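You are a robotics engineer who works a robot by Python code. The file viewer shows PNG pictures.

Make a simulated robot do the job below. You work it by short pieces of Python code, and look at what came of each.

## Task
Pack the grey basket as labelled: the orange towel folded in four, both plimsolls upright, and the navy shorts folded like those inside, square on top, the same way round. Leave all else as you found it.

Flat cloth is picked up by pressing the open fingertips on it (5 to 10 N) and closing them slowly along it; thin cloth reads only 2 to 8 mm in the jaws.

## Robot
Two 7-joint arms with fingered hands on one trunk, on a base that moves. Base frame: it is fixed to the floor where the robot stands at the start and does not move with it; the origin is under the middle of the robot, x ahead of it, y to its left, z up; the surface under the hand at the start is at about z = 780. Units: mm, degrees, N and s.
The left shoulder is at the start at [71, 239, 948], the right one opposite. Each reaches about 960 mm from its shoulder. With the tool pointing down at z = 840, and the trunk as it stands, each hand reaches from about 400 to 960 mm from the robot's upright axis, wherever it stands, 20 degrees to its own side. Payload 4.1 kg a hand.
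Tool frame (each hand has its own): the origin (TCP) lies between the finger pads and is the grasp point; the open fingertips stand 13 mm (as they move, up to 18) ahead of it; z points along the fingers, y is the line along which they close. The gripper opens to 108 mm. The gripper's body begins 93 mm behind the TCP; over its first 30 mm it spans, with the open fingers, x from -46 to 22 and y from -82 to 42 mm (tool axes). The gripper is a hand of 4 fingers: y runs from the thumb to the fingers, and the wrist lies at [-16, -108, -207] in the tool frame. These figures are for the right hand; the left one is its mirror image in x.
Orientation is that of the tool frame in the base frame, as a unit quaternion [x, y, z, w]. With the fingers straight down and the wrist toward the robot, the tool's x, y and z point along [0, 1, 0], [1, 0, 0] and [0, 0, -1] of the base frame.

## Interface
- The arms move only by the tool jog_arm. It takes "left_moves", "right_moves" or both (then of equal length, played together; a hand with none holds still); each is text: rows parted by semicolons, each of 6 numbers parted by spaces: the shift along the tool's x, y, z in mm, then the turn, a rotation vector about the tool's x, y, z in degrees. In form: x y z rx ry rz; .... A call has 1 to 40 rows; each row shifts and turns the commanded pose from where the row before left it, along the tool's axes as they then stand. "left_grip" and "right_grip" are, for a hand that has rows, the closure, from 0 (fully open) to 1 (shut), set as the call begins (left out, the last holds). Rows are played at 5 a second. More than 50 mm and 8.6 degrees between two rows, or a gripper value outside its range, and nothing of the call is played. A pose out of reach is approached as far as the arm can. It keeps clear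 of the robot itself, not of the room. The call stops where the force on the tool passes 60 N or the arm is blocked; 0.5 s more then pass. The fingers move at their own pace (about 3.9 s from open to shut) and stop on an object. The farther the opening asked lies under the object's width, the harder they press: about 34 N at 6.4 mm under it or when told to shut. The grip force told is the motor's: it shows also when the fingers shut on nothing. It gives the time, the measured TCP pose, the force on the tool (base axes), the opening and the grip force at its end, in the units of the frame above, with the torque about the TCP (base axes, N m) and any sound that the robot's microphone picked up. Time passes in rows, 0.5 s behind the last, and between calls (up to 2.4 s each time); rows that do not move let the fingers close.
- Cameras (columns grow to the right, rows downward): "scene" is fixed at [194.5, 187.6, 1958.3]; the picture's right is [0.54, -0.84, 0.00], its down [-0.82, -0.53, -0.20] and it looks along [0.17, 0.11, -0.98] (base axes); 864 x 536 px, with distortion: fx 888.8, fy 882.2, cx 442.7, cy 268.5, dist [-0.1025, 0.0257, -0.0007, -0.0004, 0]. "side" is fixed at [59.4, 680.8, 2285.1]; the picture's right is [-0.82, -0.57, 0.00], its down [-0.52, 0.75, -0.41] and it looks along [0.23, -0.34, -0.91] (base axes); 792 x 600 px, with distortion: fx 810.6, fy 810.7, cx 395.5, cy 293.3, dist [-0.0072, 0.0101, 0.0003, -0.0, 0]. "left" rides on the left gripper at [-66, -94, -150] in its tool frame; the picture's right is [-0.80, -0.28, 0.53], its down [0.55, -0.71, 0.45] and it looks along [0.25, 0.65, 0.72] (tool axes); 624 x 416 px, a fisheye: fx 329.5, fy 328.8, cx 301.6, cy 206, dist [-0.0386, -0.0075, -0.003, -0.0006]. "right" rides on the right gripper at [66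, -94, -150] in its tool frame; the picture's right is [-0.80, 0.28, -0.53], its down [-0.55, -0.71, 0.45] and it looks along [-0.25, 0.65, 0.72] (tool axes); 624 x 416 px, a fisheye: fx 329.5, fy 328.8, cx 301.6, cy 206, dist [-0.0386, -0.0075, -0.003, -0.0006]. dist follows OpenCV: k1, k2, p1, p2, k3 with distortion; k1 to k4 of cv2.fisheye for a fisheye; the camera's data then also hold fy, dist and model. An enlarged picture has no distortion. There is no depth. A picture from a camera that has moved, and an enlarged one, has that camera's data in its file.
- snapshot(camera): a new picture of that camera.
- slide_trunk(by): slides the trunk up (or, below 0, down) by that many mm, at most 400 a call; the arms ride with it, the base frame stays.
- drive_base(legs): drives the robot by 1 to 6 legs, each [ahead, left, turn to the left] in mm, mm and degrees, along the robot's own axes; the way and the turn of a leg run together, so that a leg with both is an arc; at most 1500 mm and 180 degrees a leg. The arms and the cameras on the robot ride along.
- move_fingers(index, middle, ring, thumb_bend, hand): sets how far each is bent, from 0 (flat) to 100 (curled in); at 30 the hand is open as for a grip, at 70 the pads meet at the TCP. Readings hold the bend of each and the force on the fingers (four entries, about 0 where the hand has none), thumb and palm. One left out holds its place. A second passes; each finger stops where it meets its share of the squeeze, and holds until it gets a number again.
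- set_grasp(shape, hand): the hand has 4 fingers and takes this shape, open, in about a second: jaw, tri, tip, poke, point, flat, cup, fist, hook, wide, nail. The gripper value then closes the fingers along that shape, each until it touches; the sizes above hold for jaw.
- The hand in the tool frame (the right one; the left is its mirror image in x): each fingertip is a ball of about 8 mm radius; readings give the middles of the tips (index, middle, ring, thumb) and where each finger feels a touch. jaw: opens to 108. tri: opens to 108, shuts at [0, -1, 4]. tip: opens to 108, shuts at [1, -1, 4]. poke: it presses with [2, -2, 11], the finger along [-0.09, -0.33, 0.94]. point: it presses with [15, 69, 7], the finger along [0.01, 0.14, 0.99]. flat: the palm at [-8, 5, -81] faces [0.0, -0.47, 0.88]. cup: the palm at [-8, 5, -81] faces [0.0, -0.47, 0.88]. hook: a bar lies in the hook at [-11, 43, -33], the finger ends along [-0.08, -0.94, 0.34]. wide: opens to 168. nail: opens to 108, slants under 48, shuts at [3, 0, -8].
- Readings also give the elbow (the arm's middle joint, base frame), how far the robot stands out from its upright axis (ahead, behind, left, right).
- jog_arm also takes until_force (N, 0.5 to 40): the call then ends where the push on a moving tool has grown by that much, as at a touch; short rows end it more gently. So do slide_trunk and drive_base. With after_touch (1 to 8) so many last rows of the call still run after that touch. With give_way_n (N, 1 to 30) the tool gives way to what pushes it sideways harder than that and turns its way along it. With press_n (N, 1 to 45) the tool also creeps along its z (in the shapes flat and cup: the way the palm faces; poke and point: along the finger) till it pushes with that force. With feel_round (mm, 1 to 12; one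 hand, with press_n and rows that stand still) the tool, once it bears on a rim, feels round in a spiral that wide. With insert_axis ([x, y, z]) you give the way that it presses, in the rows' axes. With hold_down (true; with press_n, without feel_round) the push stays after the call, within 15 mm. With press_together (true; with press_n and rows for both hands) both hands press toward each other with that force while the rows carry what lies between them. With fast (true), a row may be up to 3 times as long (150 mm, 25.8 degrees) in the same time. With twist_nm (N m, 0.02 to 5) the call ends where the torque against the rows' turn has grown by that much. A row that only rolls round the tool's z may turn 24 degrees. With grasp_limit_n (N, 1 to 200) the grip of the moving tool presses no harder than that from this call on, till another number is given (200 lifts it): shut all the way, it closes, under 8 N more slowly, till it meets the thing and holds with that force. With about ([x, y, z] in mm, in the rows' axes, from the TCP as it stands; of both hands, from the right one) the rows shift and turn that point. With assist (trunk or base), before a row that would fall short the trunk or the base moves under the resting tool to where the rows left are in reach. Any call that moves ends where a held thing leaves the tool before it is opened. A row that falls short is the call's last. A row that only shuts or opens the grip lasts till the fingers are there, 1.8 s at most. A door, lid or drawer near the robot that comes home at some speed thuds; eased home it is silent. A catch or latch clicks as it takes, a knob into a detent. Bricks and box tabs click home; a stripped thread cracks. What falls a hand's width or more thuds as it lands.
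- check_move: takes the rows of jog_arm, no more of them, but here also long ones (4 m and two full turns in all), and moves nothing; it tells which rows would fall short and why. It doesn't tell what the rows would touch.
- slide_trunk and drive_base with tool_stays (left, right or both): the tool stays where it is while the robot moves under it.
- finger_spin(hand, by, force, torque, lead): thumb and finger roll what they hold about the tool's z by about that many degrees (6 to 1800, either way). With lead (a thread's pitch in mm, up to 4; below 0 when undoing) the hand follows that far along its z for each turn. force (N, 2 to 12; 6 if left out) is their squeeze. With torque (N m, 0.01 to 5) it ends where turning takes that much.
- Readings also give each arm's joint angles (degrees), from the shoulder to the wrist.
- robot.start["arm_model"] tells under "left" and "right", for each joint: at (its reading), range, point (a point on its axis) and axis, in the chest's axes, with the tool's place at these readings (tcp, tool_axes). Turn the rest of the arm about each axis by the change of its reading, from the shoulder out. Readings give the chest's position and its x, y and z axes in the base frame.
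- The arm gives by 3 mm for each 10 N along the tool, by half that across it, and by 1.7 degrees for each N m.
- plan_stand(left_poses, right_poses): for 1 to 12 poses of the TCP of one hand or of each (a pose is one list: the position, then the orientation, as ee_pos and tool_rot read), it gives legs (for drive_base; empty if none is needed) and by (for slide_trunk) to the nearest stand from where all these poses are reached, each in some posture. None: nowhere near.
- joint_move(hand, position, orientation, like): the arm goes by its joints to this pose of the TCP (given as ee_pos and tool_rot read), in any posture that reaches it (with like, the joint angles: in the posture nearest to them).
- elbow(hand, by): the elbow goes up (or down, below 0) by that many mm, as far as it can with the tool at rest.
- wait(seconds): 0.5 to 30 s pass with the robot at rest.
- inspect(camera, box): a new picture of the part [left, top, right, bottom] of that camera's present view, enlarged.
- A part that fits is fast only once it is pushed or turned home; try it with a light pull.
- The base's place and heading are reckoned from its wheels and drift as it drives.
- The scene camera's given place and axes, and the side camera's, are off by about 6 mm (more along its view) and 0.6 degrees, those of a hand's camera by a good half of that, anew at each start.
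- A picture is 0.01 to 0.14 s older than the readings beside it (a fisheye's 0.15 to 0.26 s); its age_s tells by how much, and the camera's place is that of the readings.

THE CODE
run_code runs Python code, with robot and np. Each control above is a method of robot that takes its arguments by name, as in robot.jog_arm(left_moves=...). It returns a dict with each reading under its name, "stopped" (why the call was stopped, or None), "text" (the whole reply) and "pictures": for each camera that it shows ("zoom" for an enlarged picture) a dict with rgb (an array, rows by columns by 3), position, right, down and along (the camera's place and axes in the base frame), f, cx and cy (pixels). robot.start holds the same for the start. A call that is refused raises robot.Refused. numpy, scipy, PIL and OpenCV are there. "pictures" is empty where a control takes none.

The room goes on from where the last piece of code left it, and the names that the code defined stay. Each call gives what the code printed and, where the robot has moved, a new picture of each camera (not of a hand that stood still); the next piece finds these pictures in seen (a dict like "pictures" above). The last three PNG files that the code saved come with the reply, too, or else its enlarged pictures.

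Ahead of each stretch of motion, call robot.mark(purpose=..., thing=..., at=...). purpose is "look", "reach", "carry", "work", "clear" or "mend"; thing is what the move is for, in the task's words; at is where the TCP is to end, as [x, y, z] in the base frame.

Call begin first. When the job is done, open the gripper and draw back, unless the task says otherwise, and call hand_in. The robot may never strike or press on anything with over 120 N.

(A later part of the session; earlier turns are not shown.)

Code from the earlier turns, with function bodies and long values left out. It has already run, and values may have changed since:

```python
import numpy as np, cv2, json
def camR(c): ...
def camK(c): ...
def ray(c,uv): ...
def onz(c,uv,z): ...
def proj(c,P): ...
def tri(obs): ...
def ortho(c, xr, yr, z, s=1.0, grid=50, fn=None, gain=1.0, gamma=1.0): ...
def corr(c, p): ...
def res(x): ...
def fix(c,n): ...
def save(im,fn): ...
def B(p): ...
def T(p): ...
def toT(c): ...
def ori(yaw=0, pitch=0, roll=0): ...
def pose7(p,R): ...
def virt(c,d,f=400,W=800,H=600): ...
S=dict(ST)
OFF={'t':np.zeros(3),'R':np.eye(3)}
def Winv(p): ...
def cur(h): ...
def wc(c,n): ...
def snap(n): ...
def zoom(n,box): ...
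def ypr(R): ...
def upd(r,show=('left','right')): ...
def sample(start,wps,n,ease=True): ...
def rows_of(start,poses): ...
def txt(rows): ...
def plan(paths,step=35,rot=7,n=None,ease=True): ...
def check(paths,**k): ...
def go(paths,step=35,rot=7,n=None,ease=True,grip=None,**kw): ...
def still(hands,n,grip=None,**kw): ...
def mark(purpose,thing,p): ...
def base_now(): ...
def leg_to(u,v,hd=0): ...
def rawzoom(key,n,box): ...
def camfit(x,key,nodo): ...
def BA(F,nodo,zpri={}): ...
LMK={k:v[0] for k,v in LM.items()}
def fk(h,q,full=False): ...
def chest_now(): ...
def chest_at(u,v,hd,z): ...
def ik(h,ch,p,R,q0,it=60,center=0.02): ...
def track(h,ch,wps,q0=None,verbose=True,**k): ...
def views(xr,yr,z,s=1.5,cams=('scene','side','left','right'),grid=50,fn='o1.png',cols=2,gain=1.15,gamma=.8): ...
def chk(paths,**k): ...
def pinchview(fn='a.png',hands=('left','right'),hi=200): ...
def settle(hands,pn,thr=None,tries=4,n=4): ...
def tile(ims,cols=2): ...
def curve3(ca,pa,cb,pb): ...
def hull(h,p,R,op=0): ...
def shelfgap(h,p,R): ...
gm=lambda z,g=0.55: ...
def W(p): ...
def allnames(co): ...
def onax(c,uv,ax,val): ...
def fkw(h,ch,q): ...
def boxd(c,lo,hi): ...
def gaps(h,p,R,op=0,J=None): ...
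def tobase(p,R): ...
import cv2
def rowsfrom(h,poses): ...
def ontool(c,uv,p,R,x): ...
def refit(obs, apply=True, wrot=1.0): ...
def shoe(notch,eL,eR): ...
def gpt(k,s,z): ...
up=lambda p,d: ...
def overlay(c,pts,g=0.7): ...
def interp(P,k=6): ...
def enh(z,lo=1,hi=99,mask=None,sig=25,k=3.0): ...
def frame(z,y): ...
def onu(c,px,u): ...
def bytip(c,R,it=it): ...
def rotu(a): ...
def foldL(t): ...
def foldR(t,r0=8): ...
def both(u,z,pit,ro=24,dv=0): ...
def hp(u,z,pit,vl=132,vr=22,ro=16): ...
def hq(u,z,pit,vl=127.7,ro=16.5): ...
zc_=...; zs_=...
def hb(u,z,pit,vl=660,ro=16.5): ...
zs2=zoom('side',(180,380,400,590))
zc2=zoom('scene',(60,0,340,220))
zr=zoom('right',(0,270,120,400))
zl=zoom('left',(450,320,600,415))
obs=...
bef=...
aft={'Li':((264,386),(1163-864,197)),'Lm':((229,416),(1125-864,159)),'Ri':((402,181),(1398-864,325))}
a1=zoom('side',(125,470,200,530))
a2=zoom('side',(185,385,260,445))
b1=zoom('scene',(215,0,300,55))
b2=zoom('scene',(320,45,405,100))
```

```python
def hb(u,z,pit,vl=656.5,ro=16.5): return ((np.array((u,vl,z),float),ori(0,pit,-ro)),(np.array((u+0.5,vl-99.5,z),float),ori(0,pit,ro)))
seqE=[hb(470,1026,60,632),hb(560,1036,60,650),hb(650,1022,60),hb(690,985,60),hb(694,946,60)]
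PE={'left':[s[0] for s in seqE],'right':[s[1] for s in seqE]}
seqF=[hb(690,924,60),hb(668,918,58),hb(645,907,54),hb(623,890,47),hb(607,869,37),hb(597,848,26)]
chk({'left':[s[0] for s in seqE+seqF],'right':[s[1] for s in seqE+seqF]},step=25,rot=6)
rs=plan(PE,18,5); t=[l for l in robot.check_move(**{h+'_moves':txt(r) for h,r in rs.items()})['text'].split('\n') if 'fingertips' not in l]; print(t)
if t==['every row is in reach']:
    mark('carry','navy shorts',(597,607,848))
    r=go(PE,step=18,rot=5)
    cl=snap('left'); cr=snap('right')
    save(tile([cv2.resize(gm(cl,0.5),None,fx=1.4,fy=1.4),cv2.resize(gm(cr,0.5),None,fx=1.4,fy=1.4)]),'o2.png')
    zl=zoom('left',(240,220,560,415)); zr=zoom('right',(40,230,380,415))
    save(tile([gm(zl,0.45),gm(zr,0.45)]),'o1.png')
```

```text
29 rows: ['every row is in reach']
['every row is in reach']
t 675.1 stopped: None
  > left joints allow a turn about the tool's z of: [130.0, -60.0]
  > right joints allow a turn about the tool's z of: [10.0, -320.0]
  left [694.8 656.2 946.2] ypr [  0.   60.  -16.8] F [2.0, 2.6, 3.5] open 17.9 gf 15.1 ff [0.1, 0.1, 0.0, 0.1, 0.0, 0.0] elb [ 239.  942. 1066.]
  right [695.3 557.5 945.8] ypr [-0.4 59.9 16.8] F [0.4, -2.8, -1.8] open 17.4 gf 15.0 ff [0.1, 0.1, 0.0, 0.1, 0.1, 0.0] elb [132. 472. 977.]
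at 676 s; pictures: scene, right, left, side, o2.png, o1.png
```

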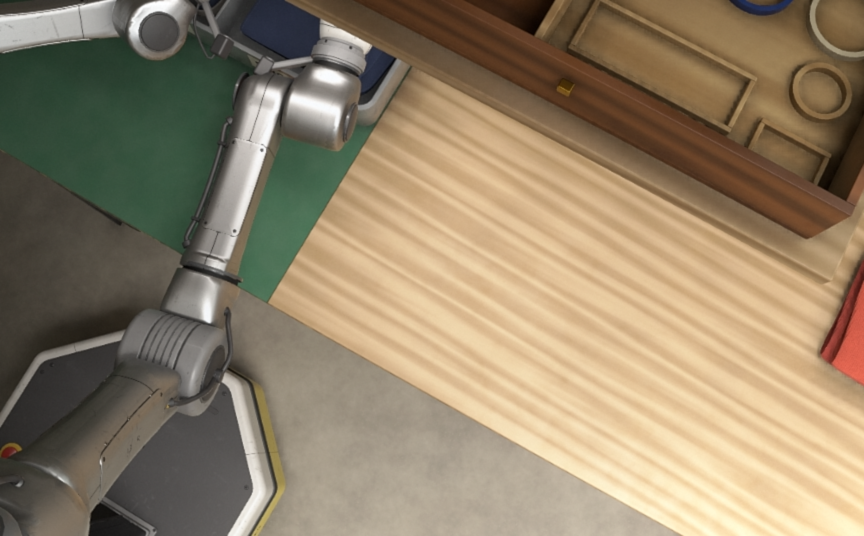

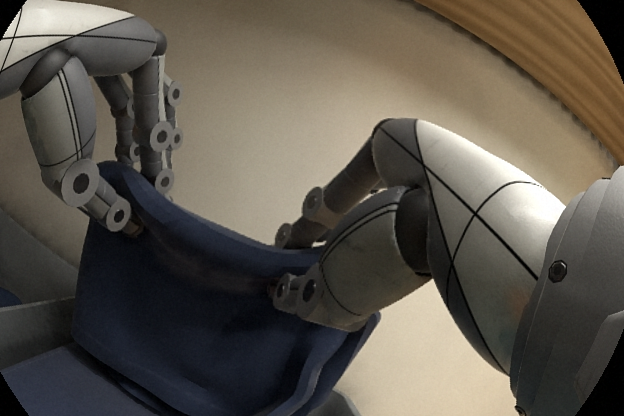

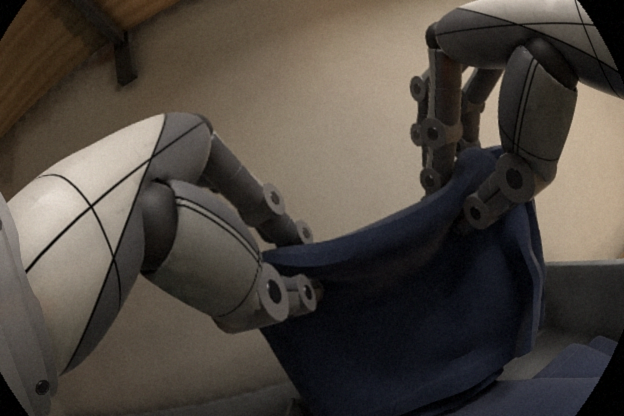

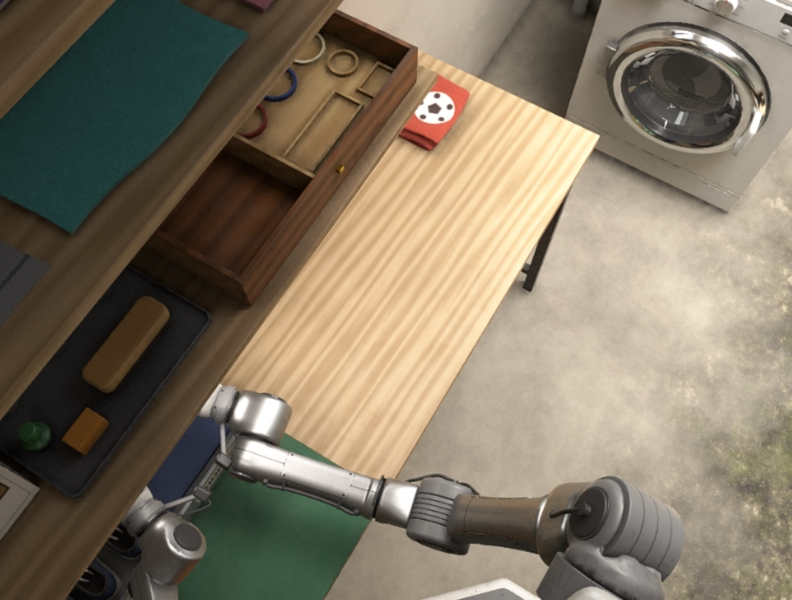

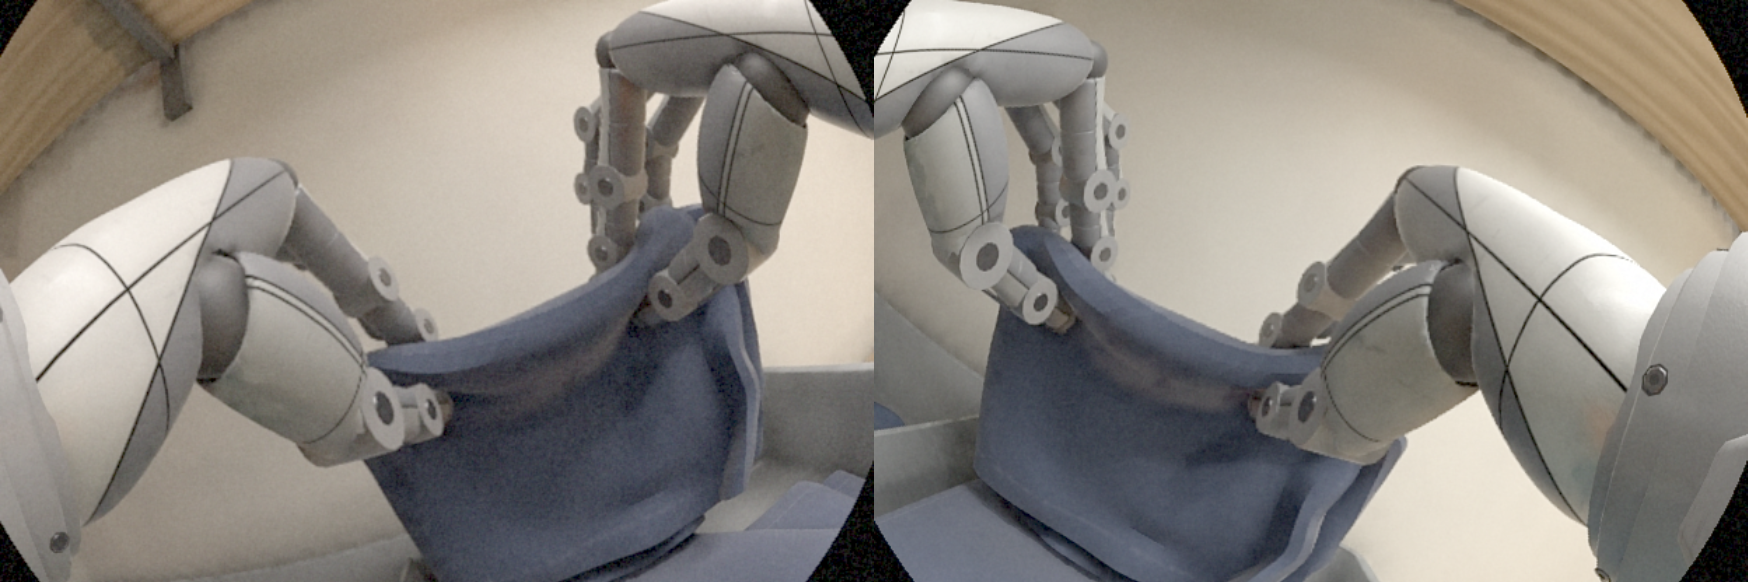

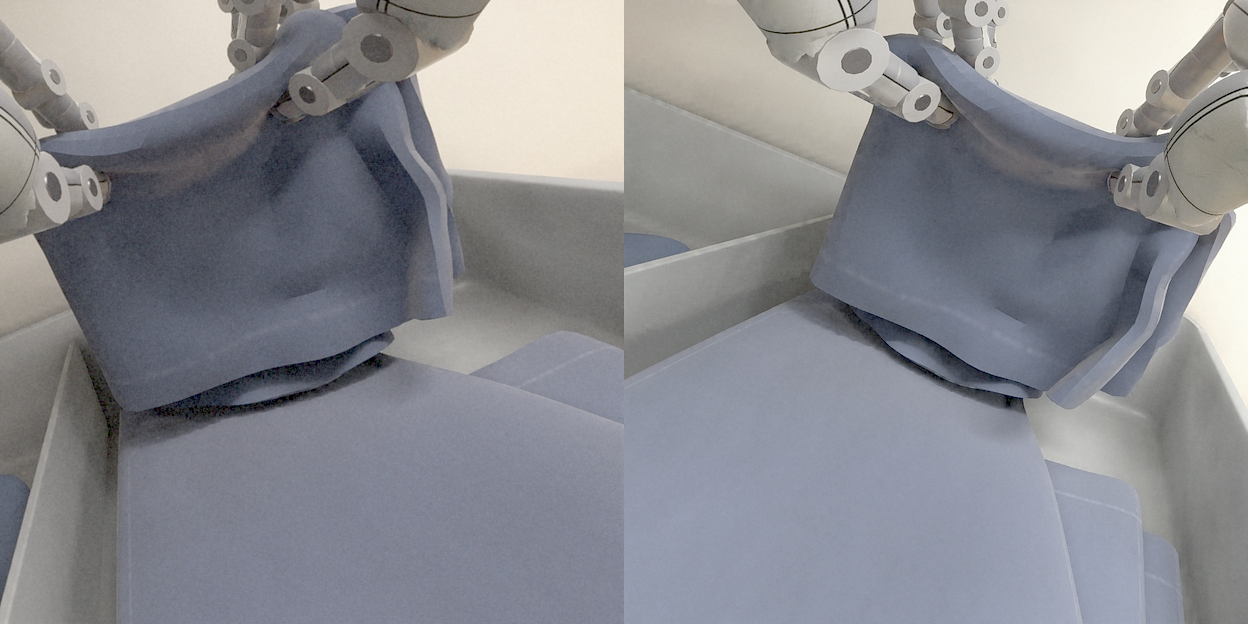

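```python
print('hem left',tri([(zl,(122,409)),(zr,(812-624,284))]))
print('outer hem right',tri([(zl,(446,317)),(zr,(1072-624,409))]))
print('layer end',tri([(zl,(393,333)),(zr,(1041-624,396))]))
print('model hem corner',tri([(zl,(556,331)),(zr,(1138-624,482))]))
for z in(813,817): print('model left edge',onz(zl,(118,600),z),onz(zl,(120,430),z),onz(zr,(630-624,379),z),onz(zr,(800-624,295),z))
zl2=zoom('left',(330,340,540,415)); zr2=zoom('right',(70,330,300,415))
save(tile([gm(zl2,0.4),gm(zr2,0.4)]),'o1.png')
```

```text
hem left (array([725.5, 690.1, 822.1]), [1.5, 1.5])
outer hem right (array([695.5, 540.9, 828.4]), [0.2, 0.2])
layer end (array([717.3, 554.7, 815.7]), [0.3, 0.3])
model hem corner (array([714.4, 491.5, 796. ]), [0.7, 0.7])
model left edge [656.6 696.  813. ] [729.6 695.8 813. ] [658.  693.7 813. ] [726.5 693.6 813. ]
model left edge [652.2 694.2 817. ] [723. 694. 817.] [653.4 690.3 817. ] [719.9 690.2 817. ]
at 676 s; pictures: o1.png
```

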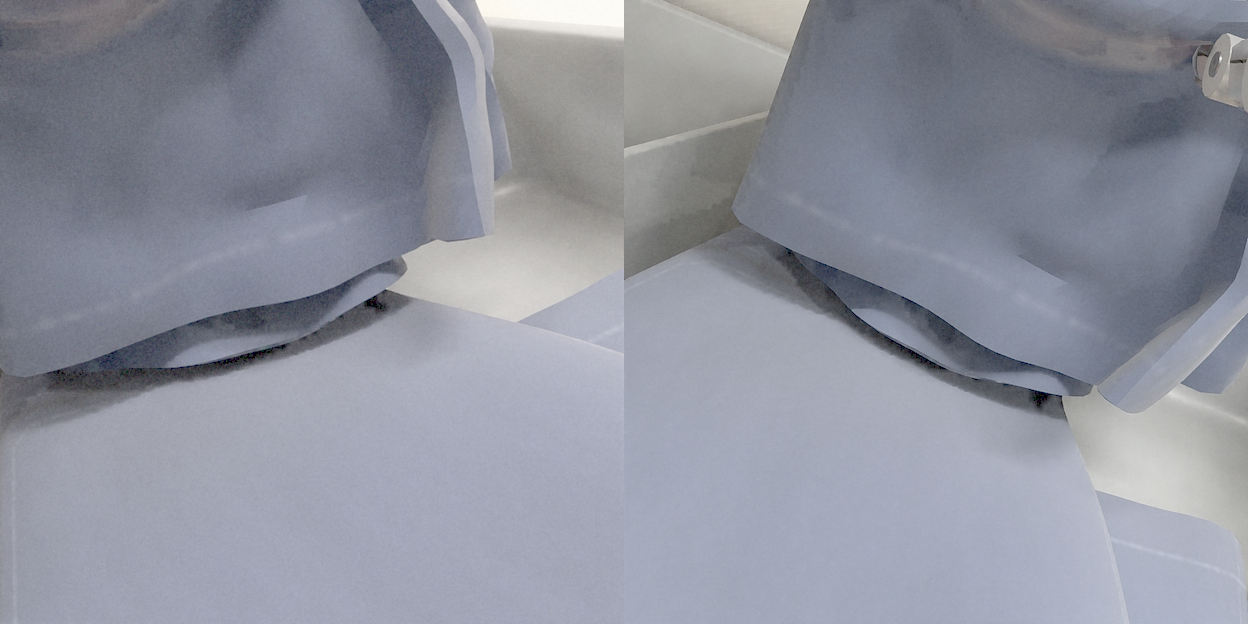

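```python
seq=[hb(699,966,61),hb(718,980,64)]
PP={'left':[s[0] for s in seq],'right':[s[1] for s in seq]}
rs=plan(PP,10,4); t=[l for l in robot.check_move(**{h+'_moves':txt(r) for h,r in rs.items()})['text'].split('\n') if 'fingertips' not in l]; print(t)
if t==['every row is in reach']:
    mark('mend','navy shorts',(718,607,980))
    r=go(PP,step=10,rot=4)
    zl=zoom('left',(260,240,560,415)); zr=zoom('right',(40,250,380,415))
    save(tile([cv2.resize(gm(zl,0.42),None,fx=1.4,fy=1.4),cv2.resize(gm(zr,0.42),None,fx=1.4,fy=1.4)]),'o1.png')
```

```text
['every row is in reach']
t 678.1 stopped: None
  > left joints allow a turn about the tool's z of: [130.0, -70.0]
  > right joints allow a turn about the tool's z of: [10.0, -320.0]
  left [718.  655.9 979.9] ypr [ -0.1  64.  -16.3] F [1.5, 3.1, 3.1] open 17.9 gf 15.2 ff [0.1, 0.0, 0.1, 0.0, 0.1, 0.0] elb [ 253.  932. 1085.]
  right [718.  556.7 980. ] ypr [-0.  63.8 16.3] F [2.8, 0.2, -2.4] open 17.4 gf 14.9 ff [0.2, 0.1, 0.0, 0.0, 0.0, 0.0] elb [153. 465. 990.]
at 678 s; pictures: scene, right, left, side, o1.png
```

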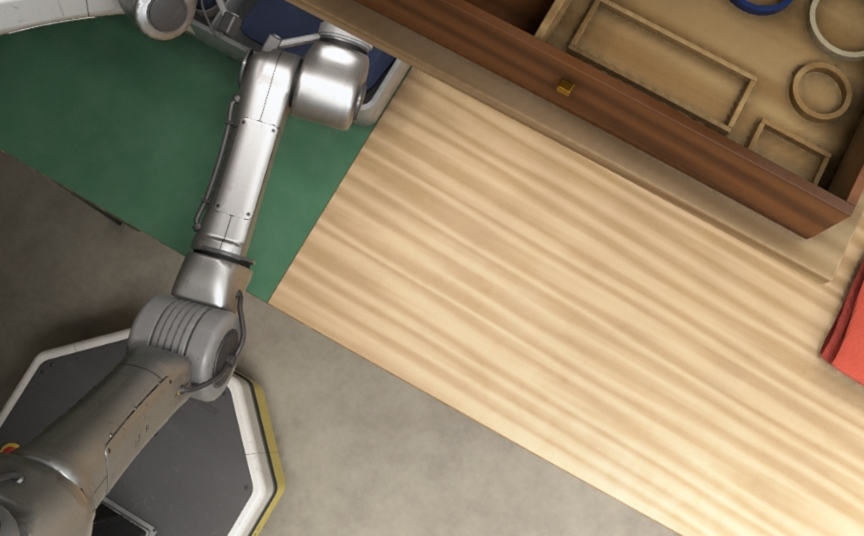

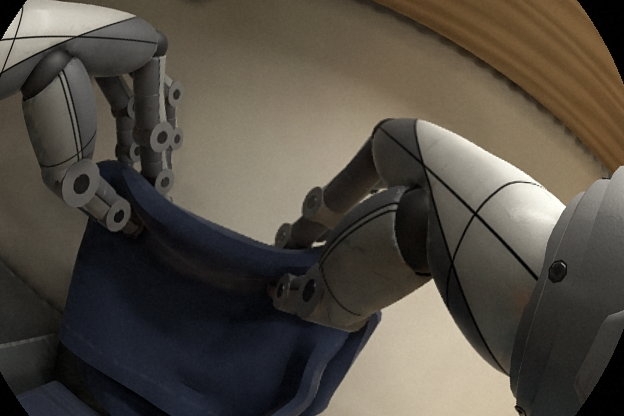

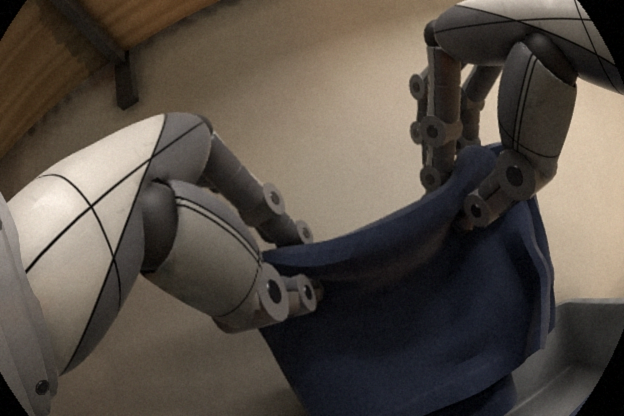

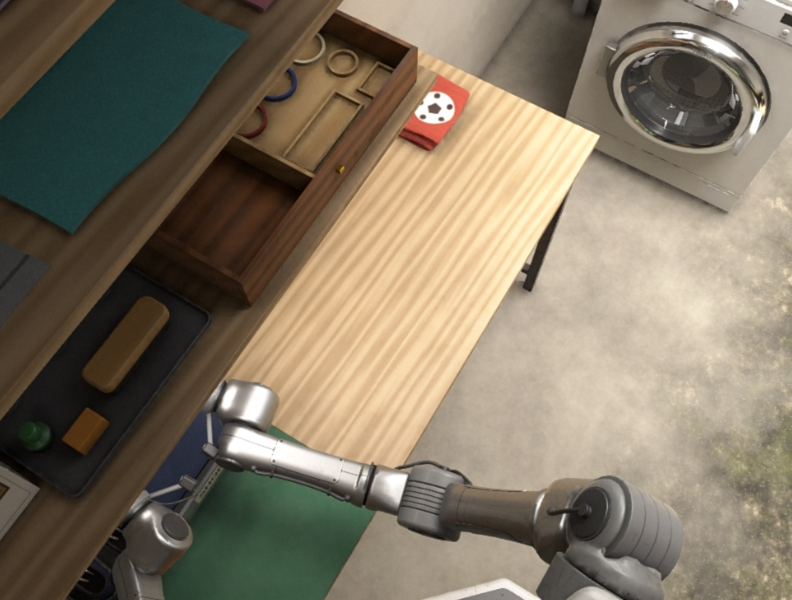

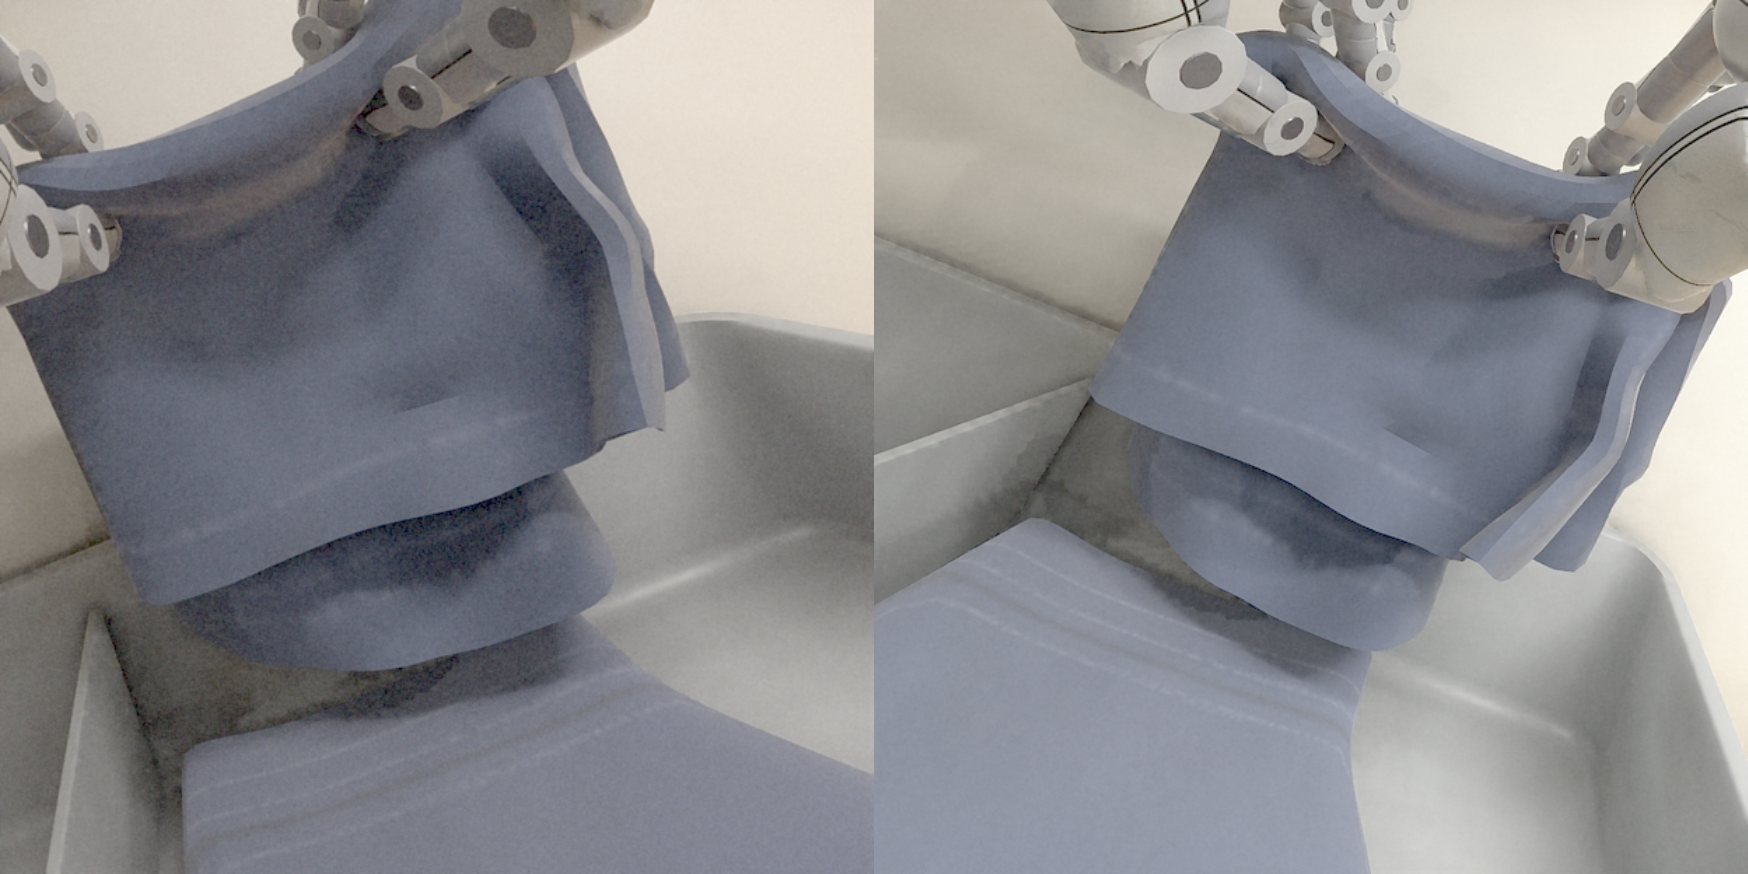

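```python
k=1/1.4
L=lambda x,y:(x*k,y*k)
Rr_=lambda x,y:((x-874)*k,y*k)
print('model waist left',tri([(zl,L(190,745)),(zr,Rr_(1032,518))]))
print('model waist right',tri([(zl,L(580,613)),(zr,Rr_(1372,650))]))
print('hem left',tri([(zl,L(142,600)),(zr,Rr_(1091,398))]))
print('outer hem right',tri([(zl,L(661,428)),(zr,Rr_(1500,581))]))
print('inner hem right',tri([(zl,L(689,376)),(zr,Rr_(1577,571))]))
eL=[L(*p) for p in[(178,610),(205,642),(260,664),(330,670),(385,669),(440,657),(500,640),(560,620),(597,603),(612,575)]]
eR=[Rr_(*p) for p in[(1129,470),(1140,510),(1170,552),(1210,584),(1260,608),(1310,632),(1360,648),(1385,651),(1415,640),(1432,612)]]
from scipy.interpolate import interp1d
eRd=interp1d(np.arange(len(eR)),np.array(eR),axis=0)(np.linspace(0,len(eR)-1,120))
for p in eL:
    res=[tri([(zl,p),(zr,q)]) for q in eRd]
    # keep plausible depths
    c=[(r[1][0],tuple(r[0])) for r in res if 700<r[0][0]<790]
    c.sort(); print(np.round(p),c[0] if c else None)
```

```text
model waist left (array([751.3, 693.3, 811.7]), [0.7, 0.7])
model waist right (array([751.3, 566.7, 809.1]), [0.7, 0.7])
hem left (array([732.2, 687.1, 861.4]), [1.3, 1.3])
outer hem right (array([706.7, 541. , 868.7]), [0.5, 0.5])
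inner hem right (array([734.6, 510.9, 863.1]), [0.2, 0.2])
[127. 436.] (6.6, (np.float64(787.8), np.float64(688.9), np.float64(818.9)))
[146. 459.] (1.0, (np.float64(770.4), np.float64(681.0), np.float64(823.1)))
[186. 474.] (0.1, (np.float64(747.6), np.float64(662.8), np.float64(827.8)))
[236. 479.] (0.1, (np.float64(728.0), np.float64(642.6), np.float64(833.5)))
[275. 478.] (0.0, (np.float64(727.7), np.float64(628.5), np.float64(829.4)))
[314. 469.] (0.0, (np.float64(701.6), np.float64(616.4), np.float64(846.4)))
[357. 457.] (0.0, (np.float64(706.2), np.float64(601.0), np.float64(842.0)))
[400. 443.] (0.0, (np.float64(713.8), np.float64(583.8), np.float64(835.8)))
[426. 431.] (0.0, (np.float64(718.5), np.float64(572.0), np.float64(832.8)))
[437. 411.] (0.1, (np.float64(733.2), np.float64(559.5), np.float64(826.7)))
at 678 s; pictures: none, as the robot has not moved
```

```python
for z in(820,826): print(z,[onz(zl,p,z).round(0).tolist() for p in eL[2:9:2]])
seqG=[hb(736,976,62),hb(739,955,59),hb(738,933,57),hb(718,928,57),hb(698,924,57),hb(670,917,56)]
PG={'left':[s[0] for s in seqG],'right':[s[1] for s in seqG]}
chk(PG,step=9,rot=4)
seqH=[hb(645,905,53),hb(624,888,46),hb(609,868,37),hb(599,848,26)]
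for i,h in enumerate(('left','right')):
    P=[s[i] for s in seqG+seqH]; o=track(h,chest_now(),P,verbose=False)
    print(h,[(int(x[0][3]),int(x[3]),round(x[1],1)) for x in o])
    for (p,R),x in zip(P,o):
        H=hull(h,p,R,0)
        d=[np.hypot(c[0]-525,max(c[2]-858,0))-r for c,r in H]
        print('  ',p.round(),'front rim',round(min(d)),int(np.argmin(d)),'wall',gaps(h,p,R)['wall'])
```

```text
820 [[759.0, 664.0, 820.0], [741.0, 628.0, 820.0], [736.0, 595.0, 820.0], [736.0, 566.0, 820.0]]
826 [[750.0, 663.0, 826.0], [733.0, 628.0, 826.0], [728.0, 597.0, 826.0], [728.0, 569.0, 826.0]]
23 rows: ['every row is in reach']
left [(33, 9, np.float64(0.0)), (29, 6, np.float64(0.0)), (25, 2, np.float64(0.0)), (33, 10, np.float64(0.0)), (40, 16, np.float64(0.0)), (48, 24, np.float64(0.0)), (55, 32, np.float64(0.0)), (61, 38, np.float64(0.0)), (66, 37, np.float64(0.0)), (70, 38, np.float64(0.0))]
   [736. 656. 976.] front rim 52 10 wall 35
   [739. 656. 955.] front rim 43 10 wall 32
   [738. 656. 933.] front rim 28 10 wall 33
   [718. 656. 928.] front rim 28 10 wall 53
   [698. 656. 924.] front rim 32 10 wall 73
   [670. 656. 917.] front rim 34 9 wall 101
   [645. 656. 905.] front rim 41 9 wall 126
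   [624. 656. 888.] front rim 33 7 wall 147
   [609. 656. 868.] front rim 15 7 wall 159
   [599. 656. 848.] front rim 4 7 wall 160
right [(57, 22, np.float64(0.0)), (54, 22, np.float64(0.0)), (51, 22, np.float64(0.0)), (57, 21, np.float64(0.0)), (63, 20, np.float64(0.0)), (69, 19, np.float64(0.0)), (75, 18, np.float64(0.0)), (79, 16, np.float64(0.0)), (81, 16, np.float64(0.0)), (81, 19, np.float64(0.0))]
   [736. 557. 976.] front rim 52 10 wall 35
   [740. 557. 955.] front rim 43 10 wall 32
   [738. 557. 933.] front rim 28 10 wall 32
   [718. 557. 928.] front rim 28 10 wall 52
   [698. 557. 924.] front rim 32 10 wall 72
   [670. 557. 917.] front rim 34 9 wall 100
   [646. 557. 905.] front rim 41 9 wall 125
   [624. 557. 888.] front rim 34 7 wall 146
   [610. 557. 868.] front rim 16 7 wall 158
   [600. 557. 848.] front rim 5 7 wall 159
at 678 s; pictures: scene, side
```

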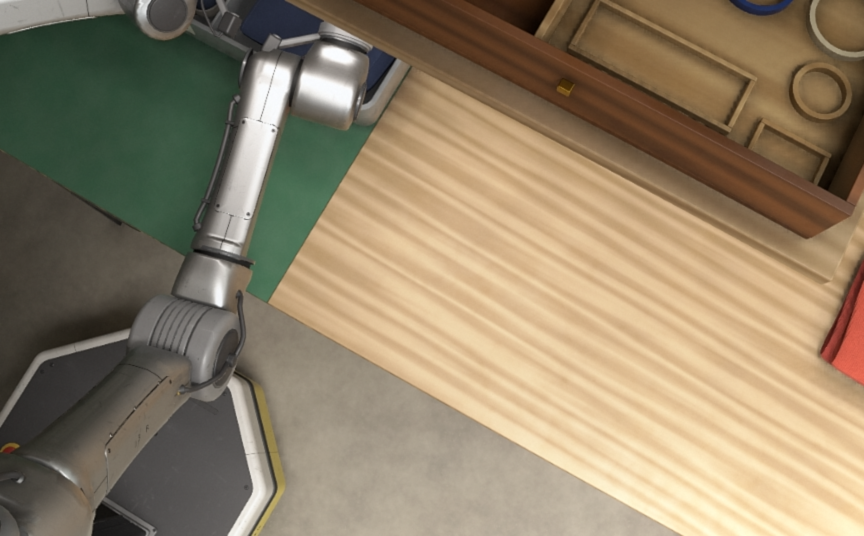

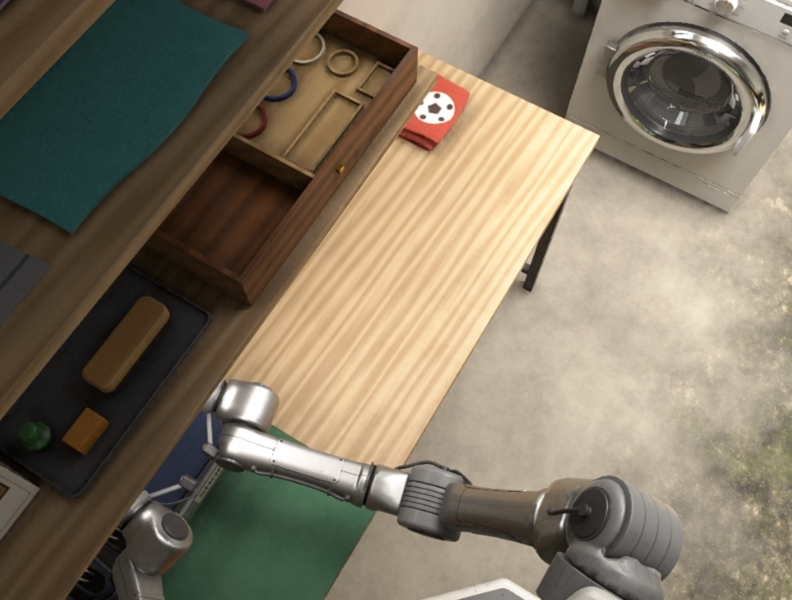

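```python
seq=[hb(735,980,62),hb(747,974,59)]
PP={'left':[s[0] for s in seq],'right':[s[1] for s in seq]}
rs=plan(PP,8,4); t=[l for l in robot.check_move(**{h+'_moves':txt(r) for h,r in rs.items()})['text'].split('\n') if 'fingertips' not in l]; print(t)
if t==['every row is in reach']:
    mark('carry','navy shorts',(599,607,848))
    r=go(PP,step=8,rot=4)
    zl=zoom('left',(260,240,560,415)); zr=zoom('right',(40,250,380,415))
    save(tile([cv2.resize(gm(zl,0.42),None,fx=1.4,fy=1.4),cv2.resize(gm(zr,0.42),None,fx=1.4,fy=1.4)]),'o1.png')
```

```text
['every row is in reach']
t 680.5 stopped: None
  > left joints allow a turn about the tool's z of: [30.0, -60.0]
  > right joints allow a turn about the tool's z of: [10.0, -320.0]
  left [745.9 656.7 974.7] ypr [ -0.2  59.1 -16.4] F [1.9, 3.2, 2.8] open 17.9 gf 15.0 ff [0.0, 0.1, 0.0, 0.0, 0.0, 0.0] elb [ 267.  913. 1102.]
  right [747.3 558.  974.7] ypr [ 0.3 59.2 16.7] F [3.0, -1.2, -2.0] open 17.4 gf 15.2 ff [0.1, 0.0, 0.0, 0.0, 0.0, 0.0] elb [ 183.  466. 1013.]
at 681 s; pictures: scene, right, left, side, o1.png
```

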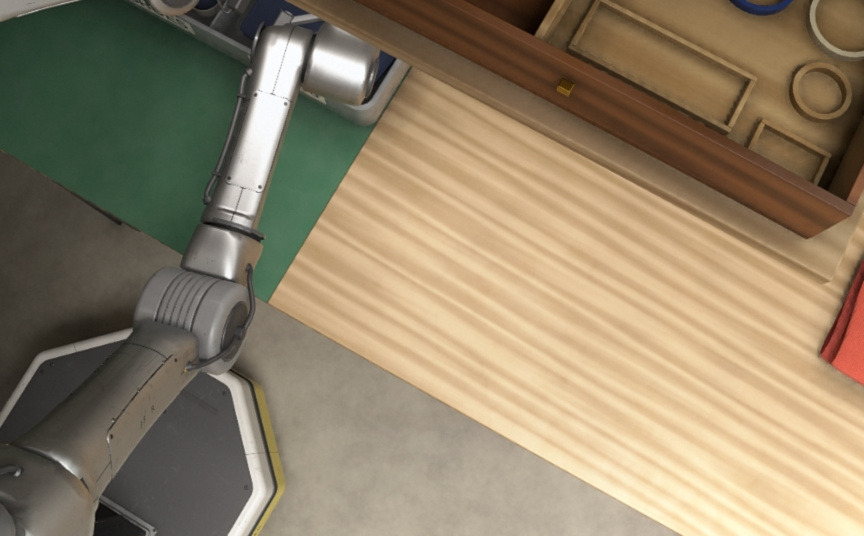

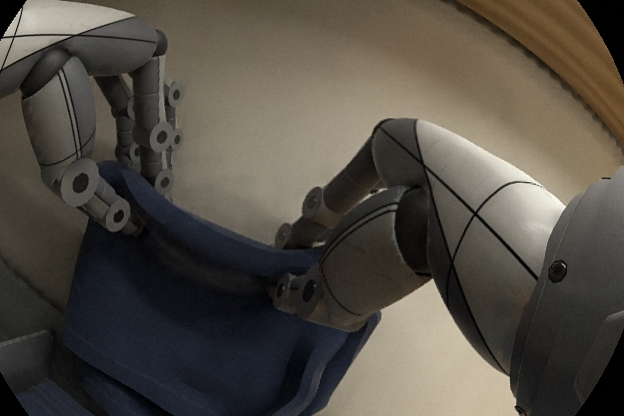

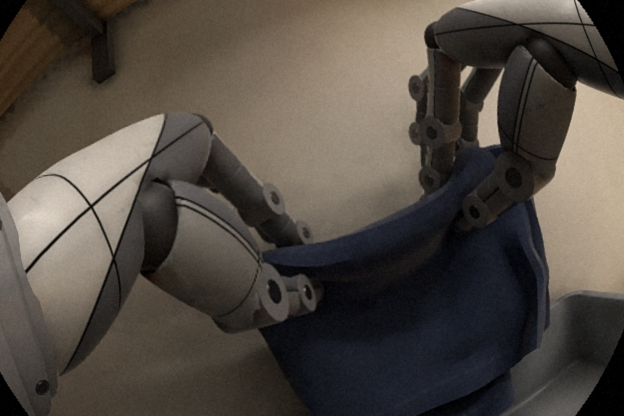

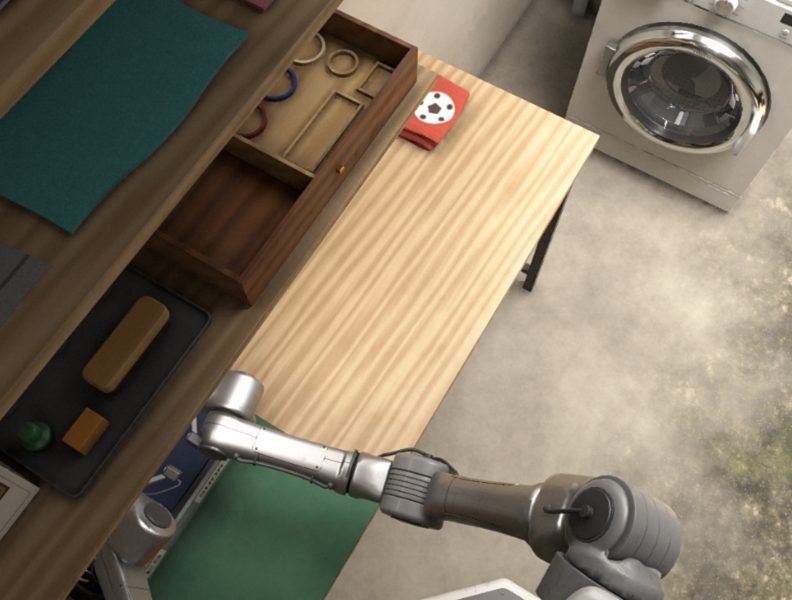

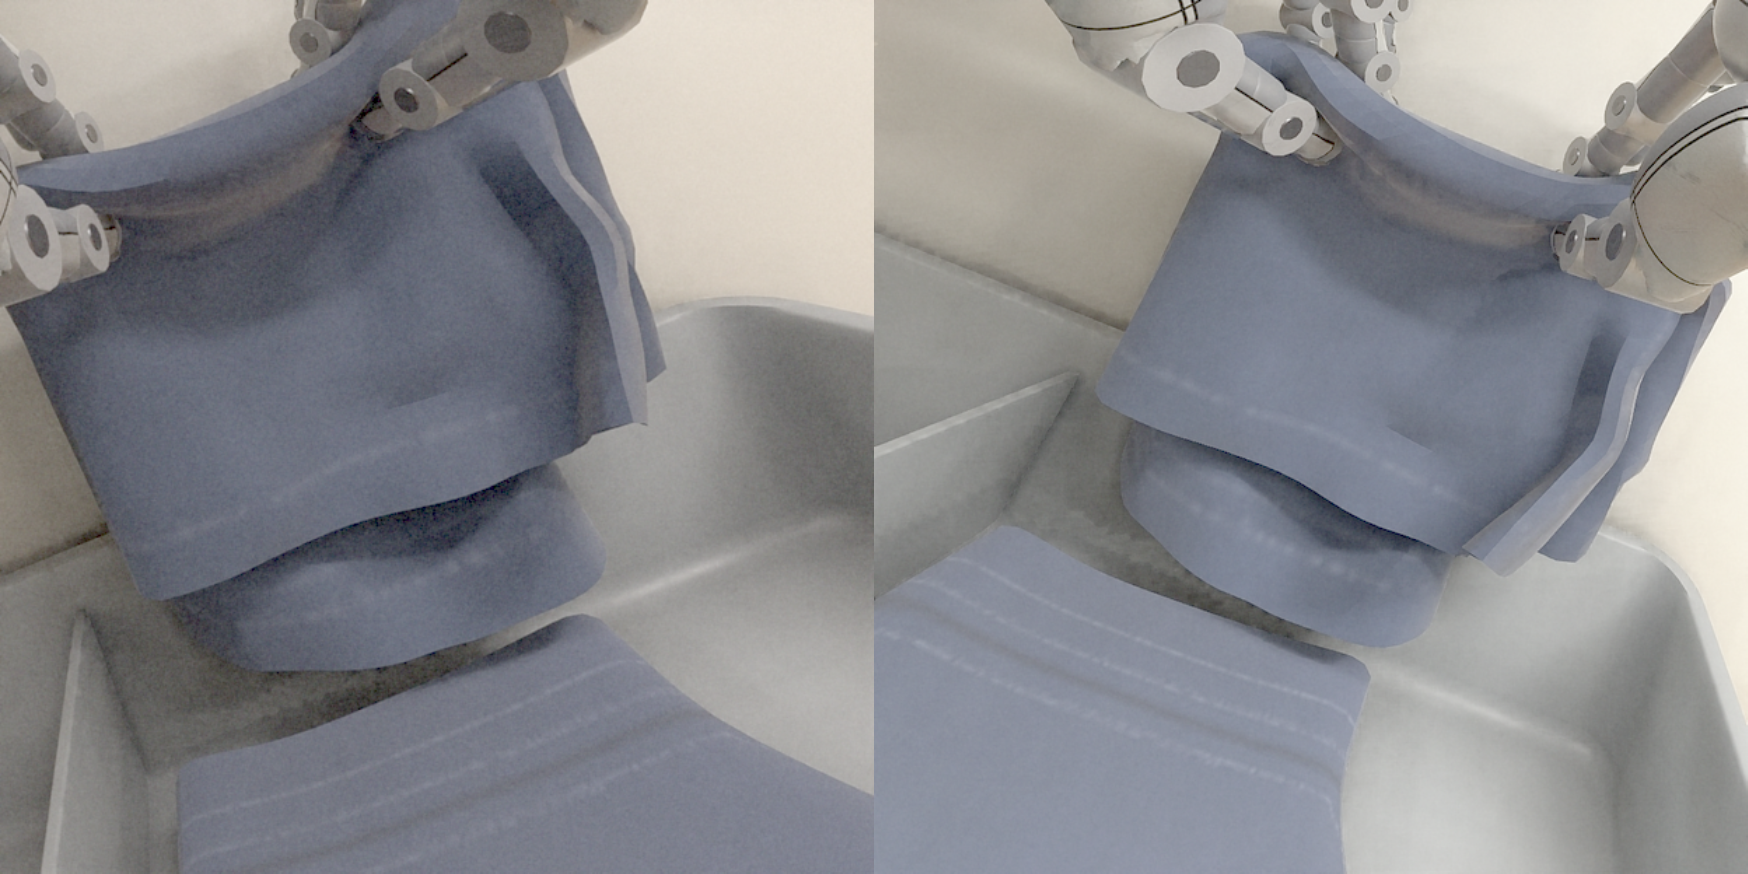

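```python
eL=[L(*p) for p in[(245,668),(370,669),(450,648),(520,622),(570,603),(603,580)]]
eR=[Rr_(*p) for p in[(1125,508),(1200,584),(1280,617),(1350,644),(1395,646),(1425,630)]]
for z in(815,820,825): print(z,[onz(zl,p,z)[:2].round(0).tolist() for p in eL],'\n   ',[onz(zr,p,z)[:2].round(0).tolist() for p in eR])
print('corner',tri([(zl,L(598,588)),(zr,Rr_(1412,640))]))
print('shadow',onz(zl,L(560,628),811),onz(zr,Rr_(1320,658),811),'model edge',onz(zl,L(520,634),811),onz(zl,L(400,693),811),onz(zl,L(260,744),811))
print('model corners',tri([(zl,L(182,765)),(zr,Rr_(1008,525))]),tri([(zl,L(592,615)),(zr,Rr_(1366,664))]))
```

```text
815 [[770.0, 670.0], [755.0, 633.0], [752.0, 609.0], [752.0, 588.0], [751.0, 573.0], [754.0, 561.0]] 
    [[767.0, 669.0], [752.0, 629.0], [751.0, 601.0], [751.0, 576.0], [756.0, 562.0], [765.0, 554.0]]
820 [[763.0, 669.0], [749.0, 633.0], [746.0, 610.0], [746.0, 590.0], [746.0, 575.0], [748.0, 563.0]] 
    [[761.0, 666.0], [746.0, 628.0], [745.0, 600.0], [745.0, 576.0], [750.0, 562.0], [759.0, 554.0]]
825 [[757.0, 668.0], [743.0, 633.0], [740.0, 611.0], [740.0, 591.0], [740.0, 577.0], [742.0, 565.0]] 
    [[755.0, 664.0], [740.0, 626.0], [739.0, 599.0], [739.0, 576.0], [744.0, 563.0], [753.0, 555.0]]
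corner (array([772.9, 556.1, 801.1]), [2.7, 2.7])
shadow [750.6 579.  811. ] [748.  583.4 811. ] model edge [753.1 589.2 811. ] [749.8 627.9 811. ] [750.7 670.8 811. ]
model corners (array([759.3, 697.1, 805.1]), [0.4, 0.4]) (array([752. , 568.8, 810.2]), [0.2, 0.2])
at 681 s; pictures: none, as the robot has not moved
```

```python
for h in('left','right'):
    p,R=cur(h); print(h,[(p+R@np.array(t)).round(1).tolist() for t in S[h+'_fingertips']])
r=upd(robot.slide_trunk(by=-22))
zl=zoom('left',(260,240,560,415)); zr=zoom('right',(40,250,380,415))
save(tile([cv2.resize(gm(zl,0.42),None,fx=1.4,fy=1.4),cv2.resize(gm(zr,0.42),None,fx=1.4,fy=1.4)]),'o1.png')
```

```text
left [[750.4, 647.0, 978.0], [770.4, 665.8, 1002.6], [759.7, 682.6, 982.9], [740.9, 654.9, 961.3]]
right [[750.2, 568.7, 976.7], [771.3, 550.0, 1003.6], [762.8, 531.6, 984.4], [743.1, 559.2, 962.7]]
t 681.7 stopped: None
  left [745.9 656.7 953.6] ypr [ -0.2  59.1 -16.3] F [1.3, 1.0, 2.4] open 17.9 gf 15.4 ff [0.0, 0.0, 0.1, 0.1, 0.0, 0.0] elb [ 268.  912. 1081.]
  right [746.3 557.7 953. ] ypr [ 0.2 59.3 16.6] F [1.1, -2.6, -1.6] open 17.4 gf 15.0 ff [0.1, 0.1, 0.0, 0.0, 0.0, 0.0] elb [183. 466. 991.]
at 682 s; pictures: scene, right, left, side, o1.png
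```

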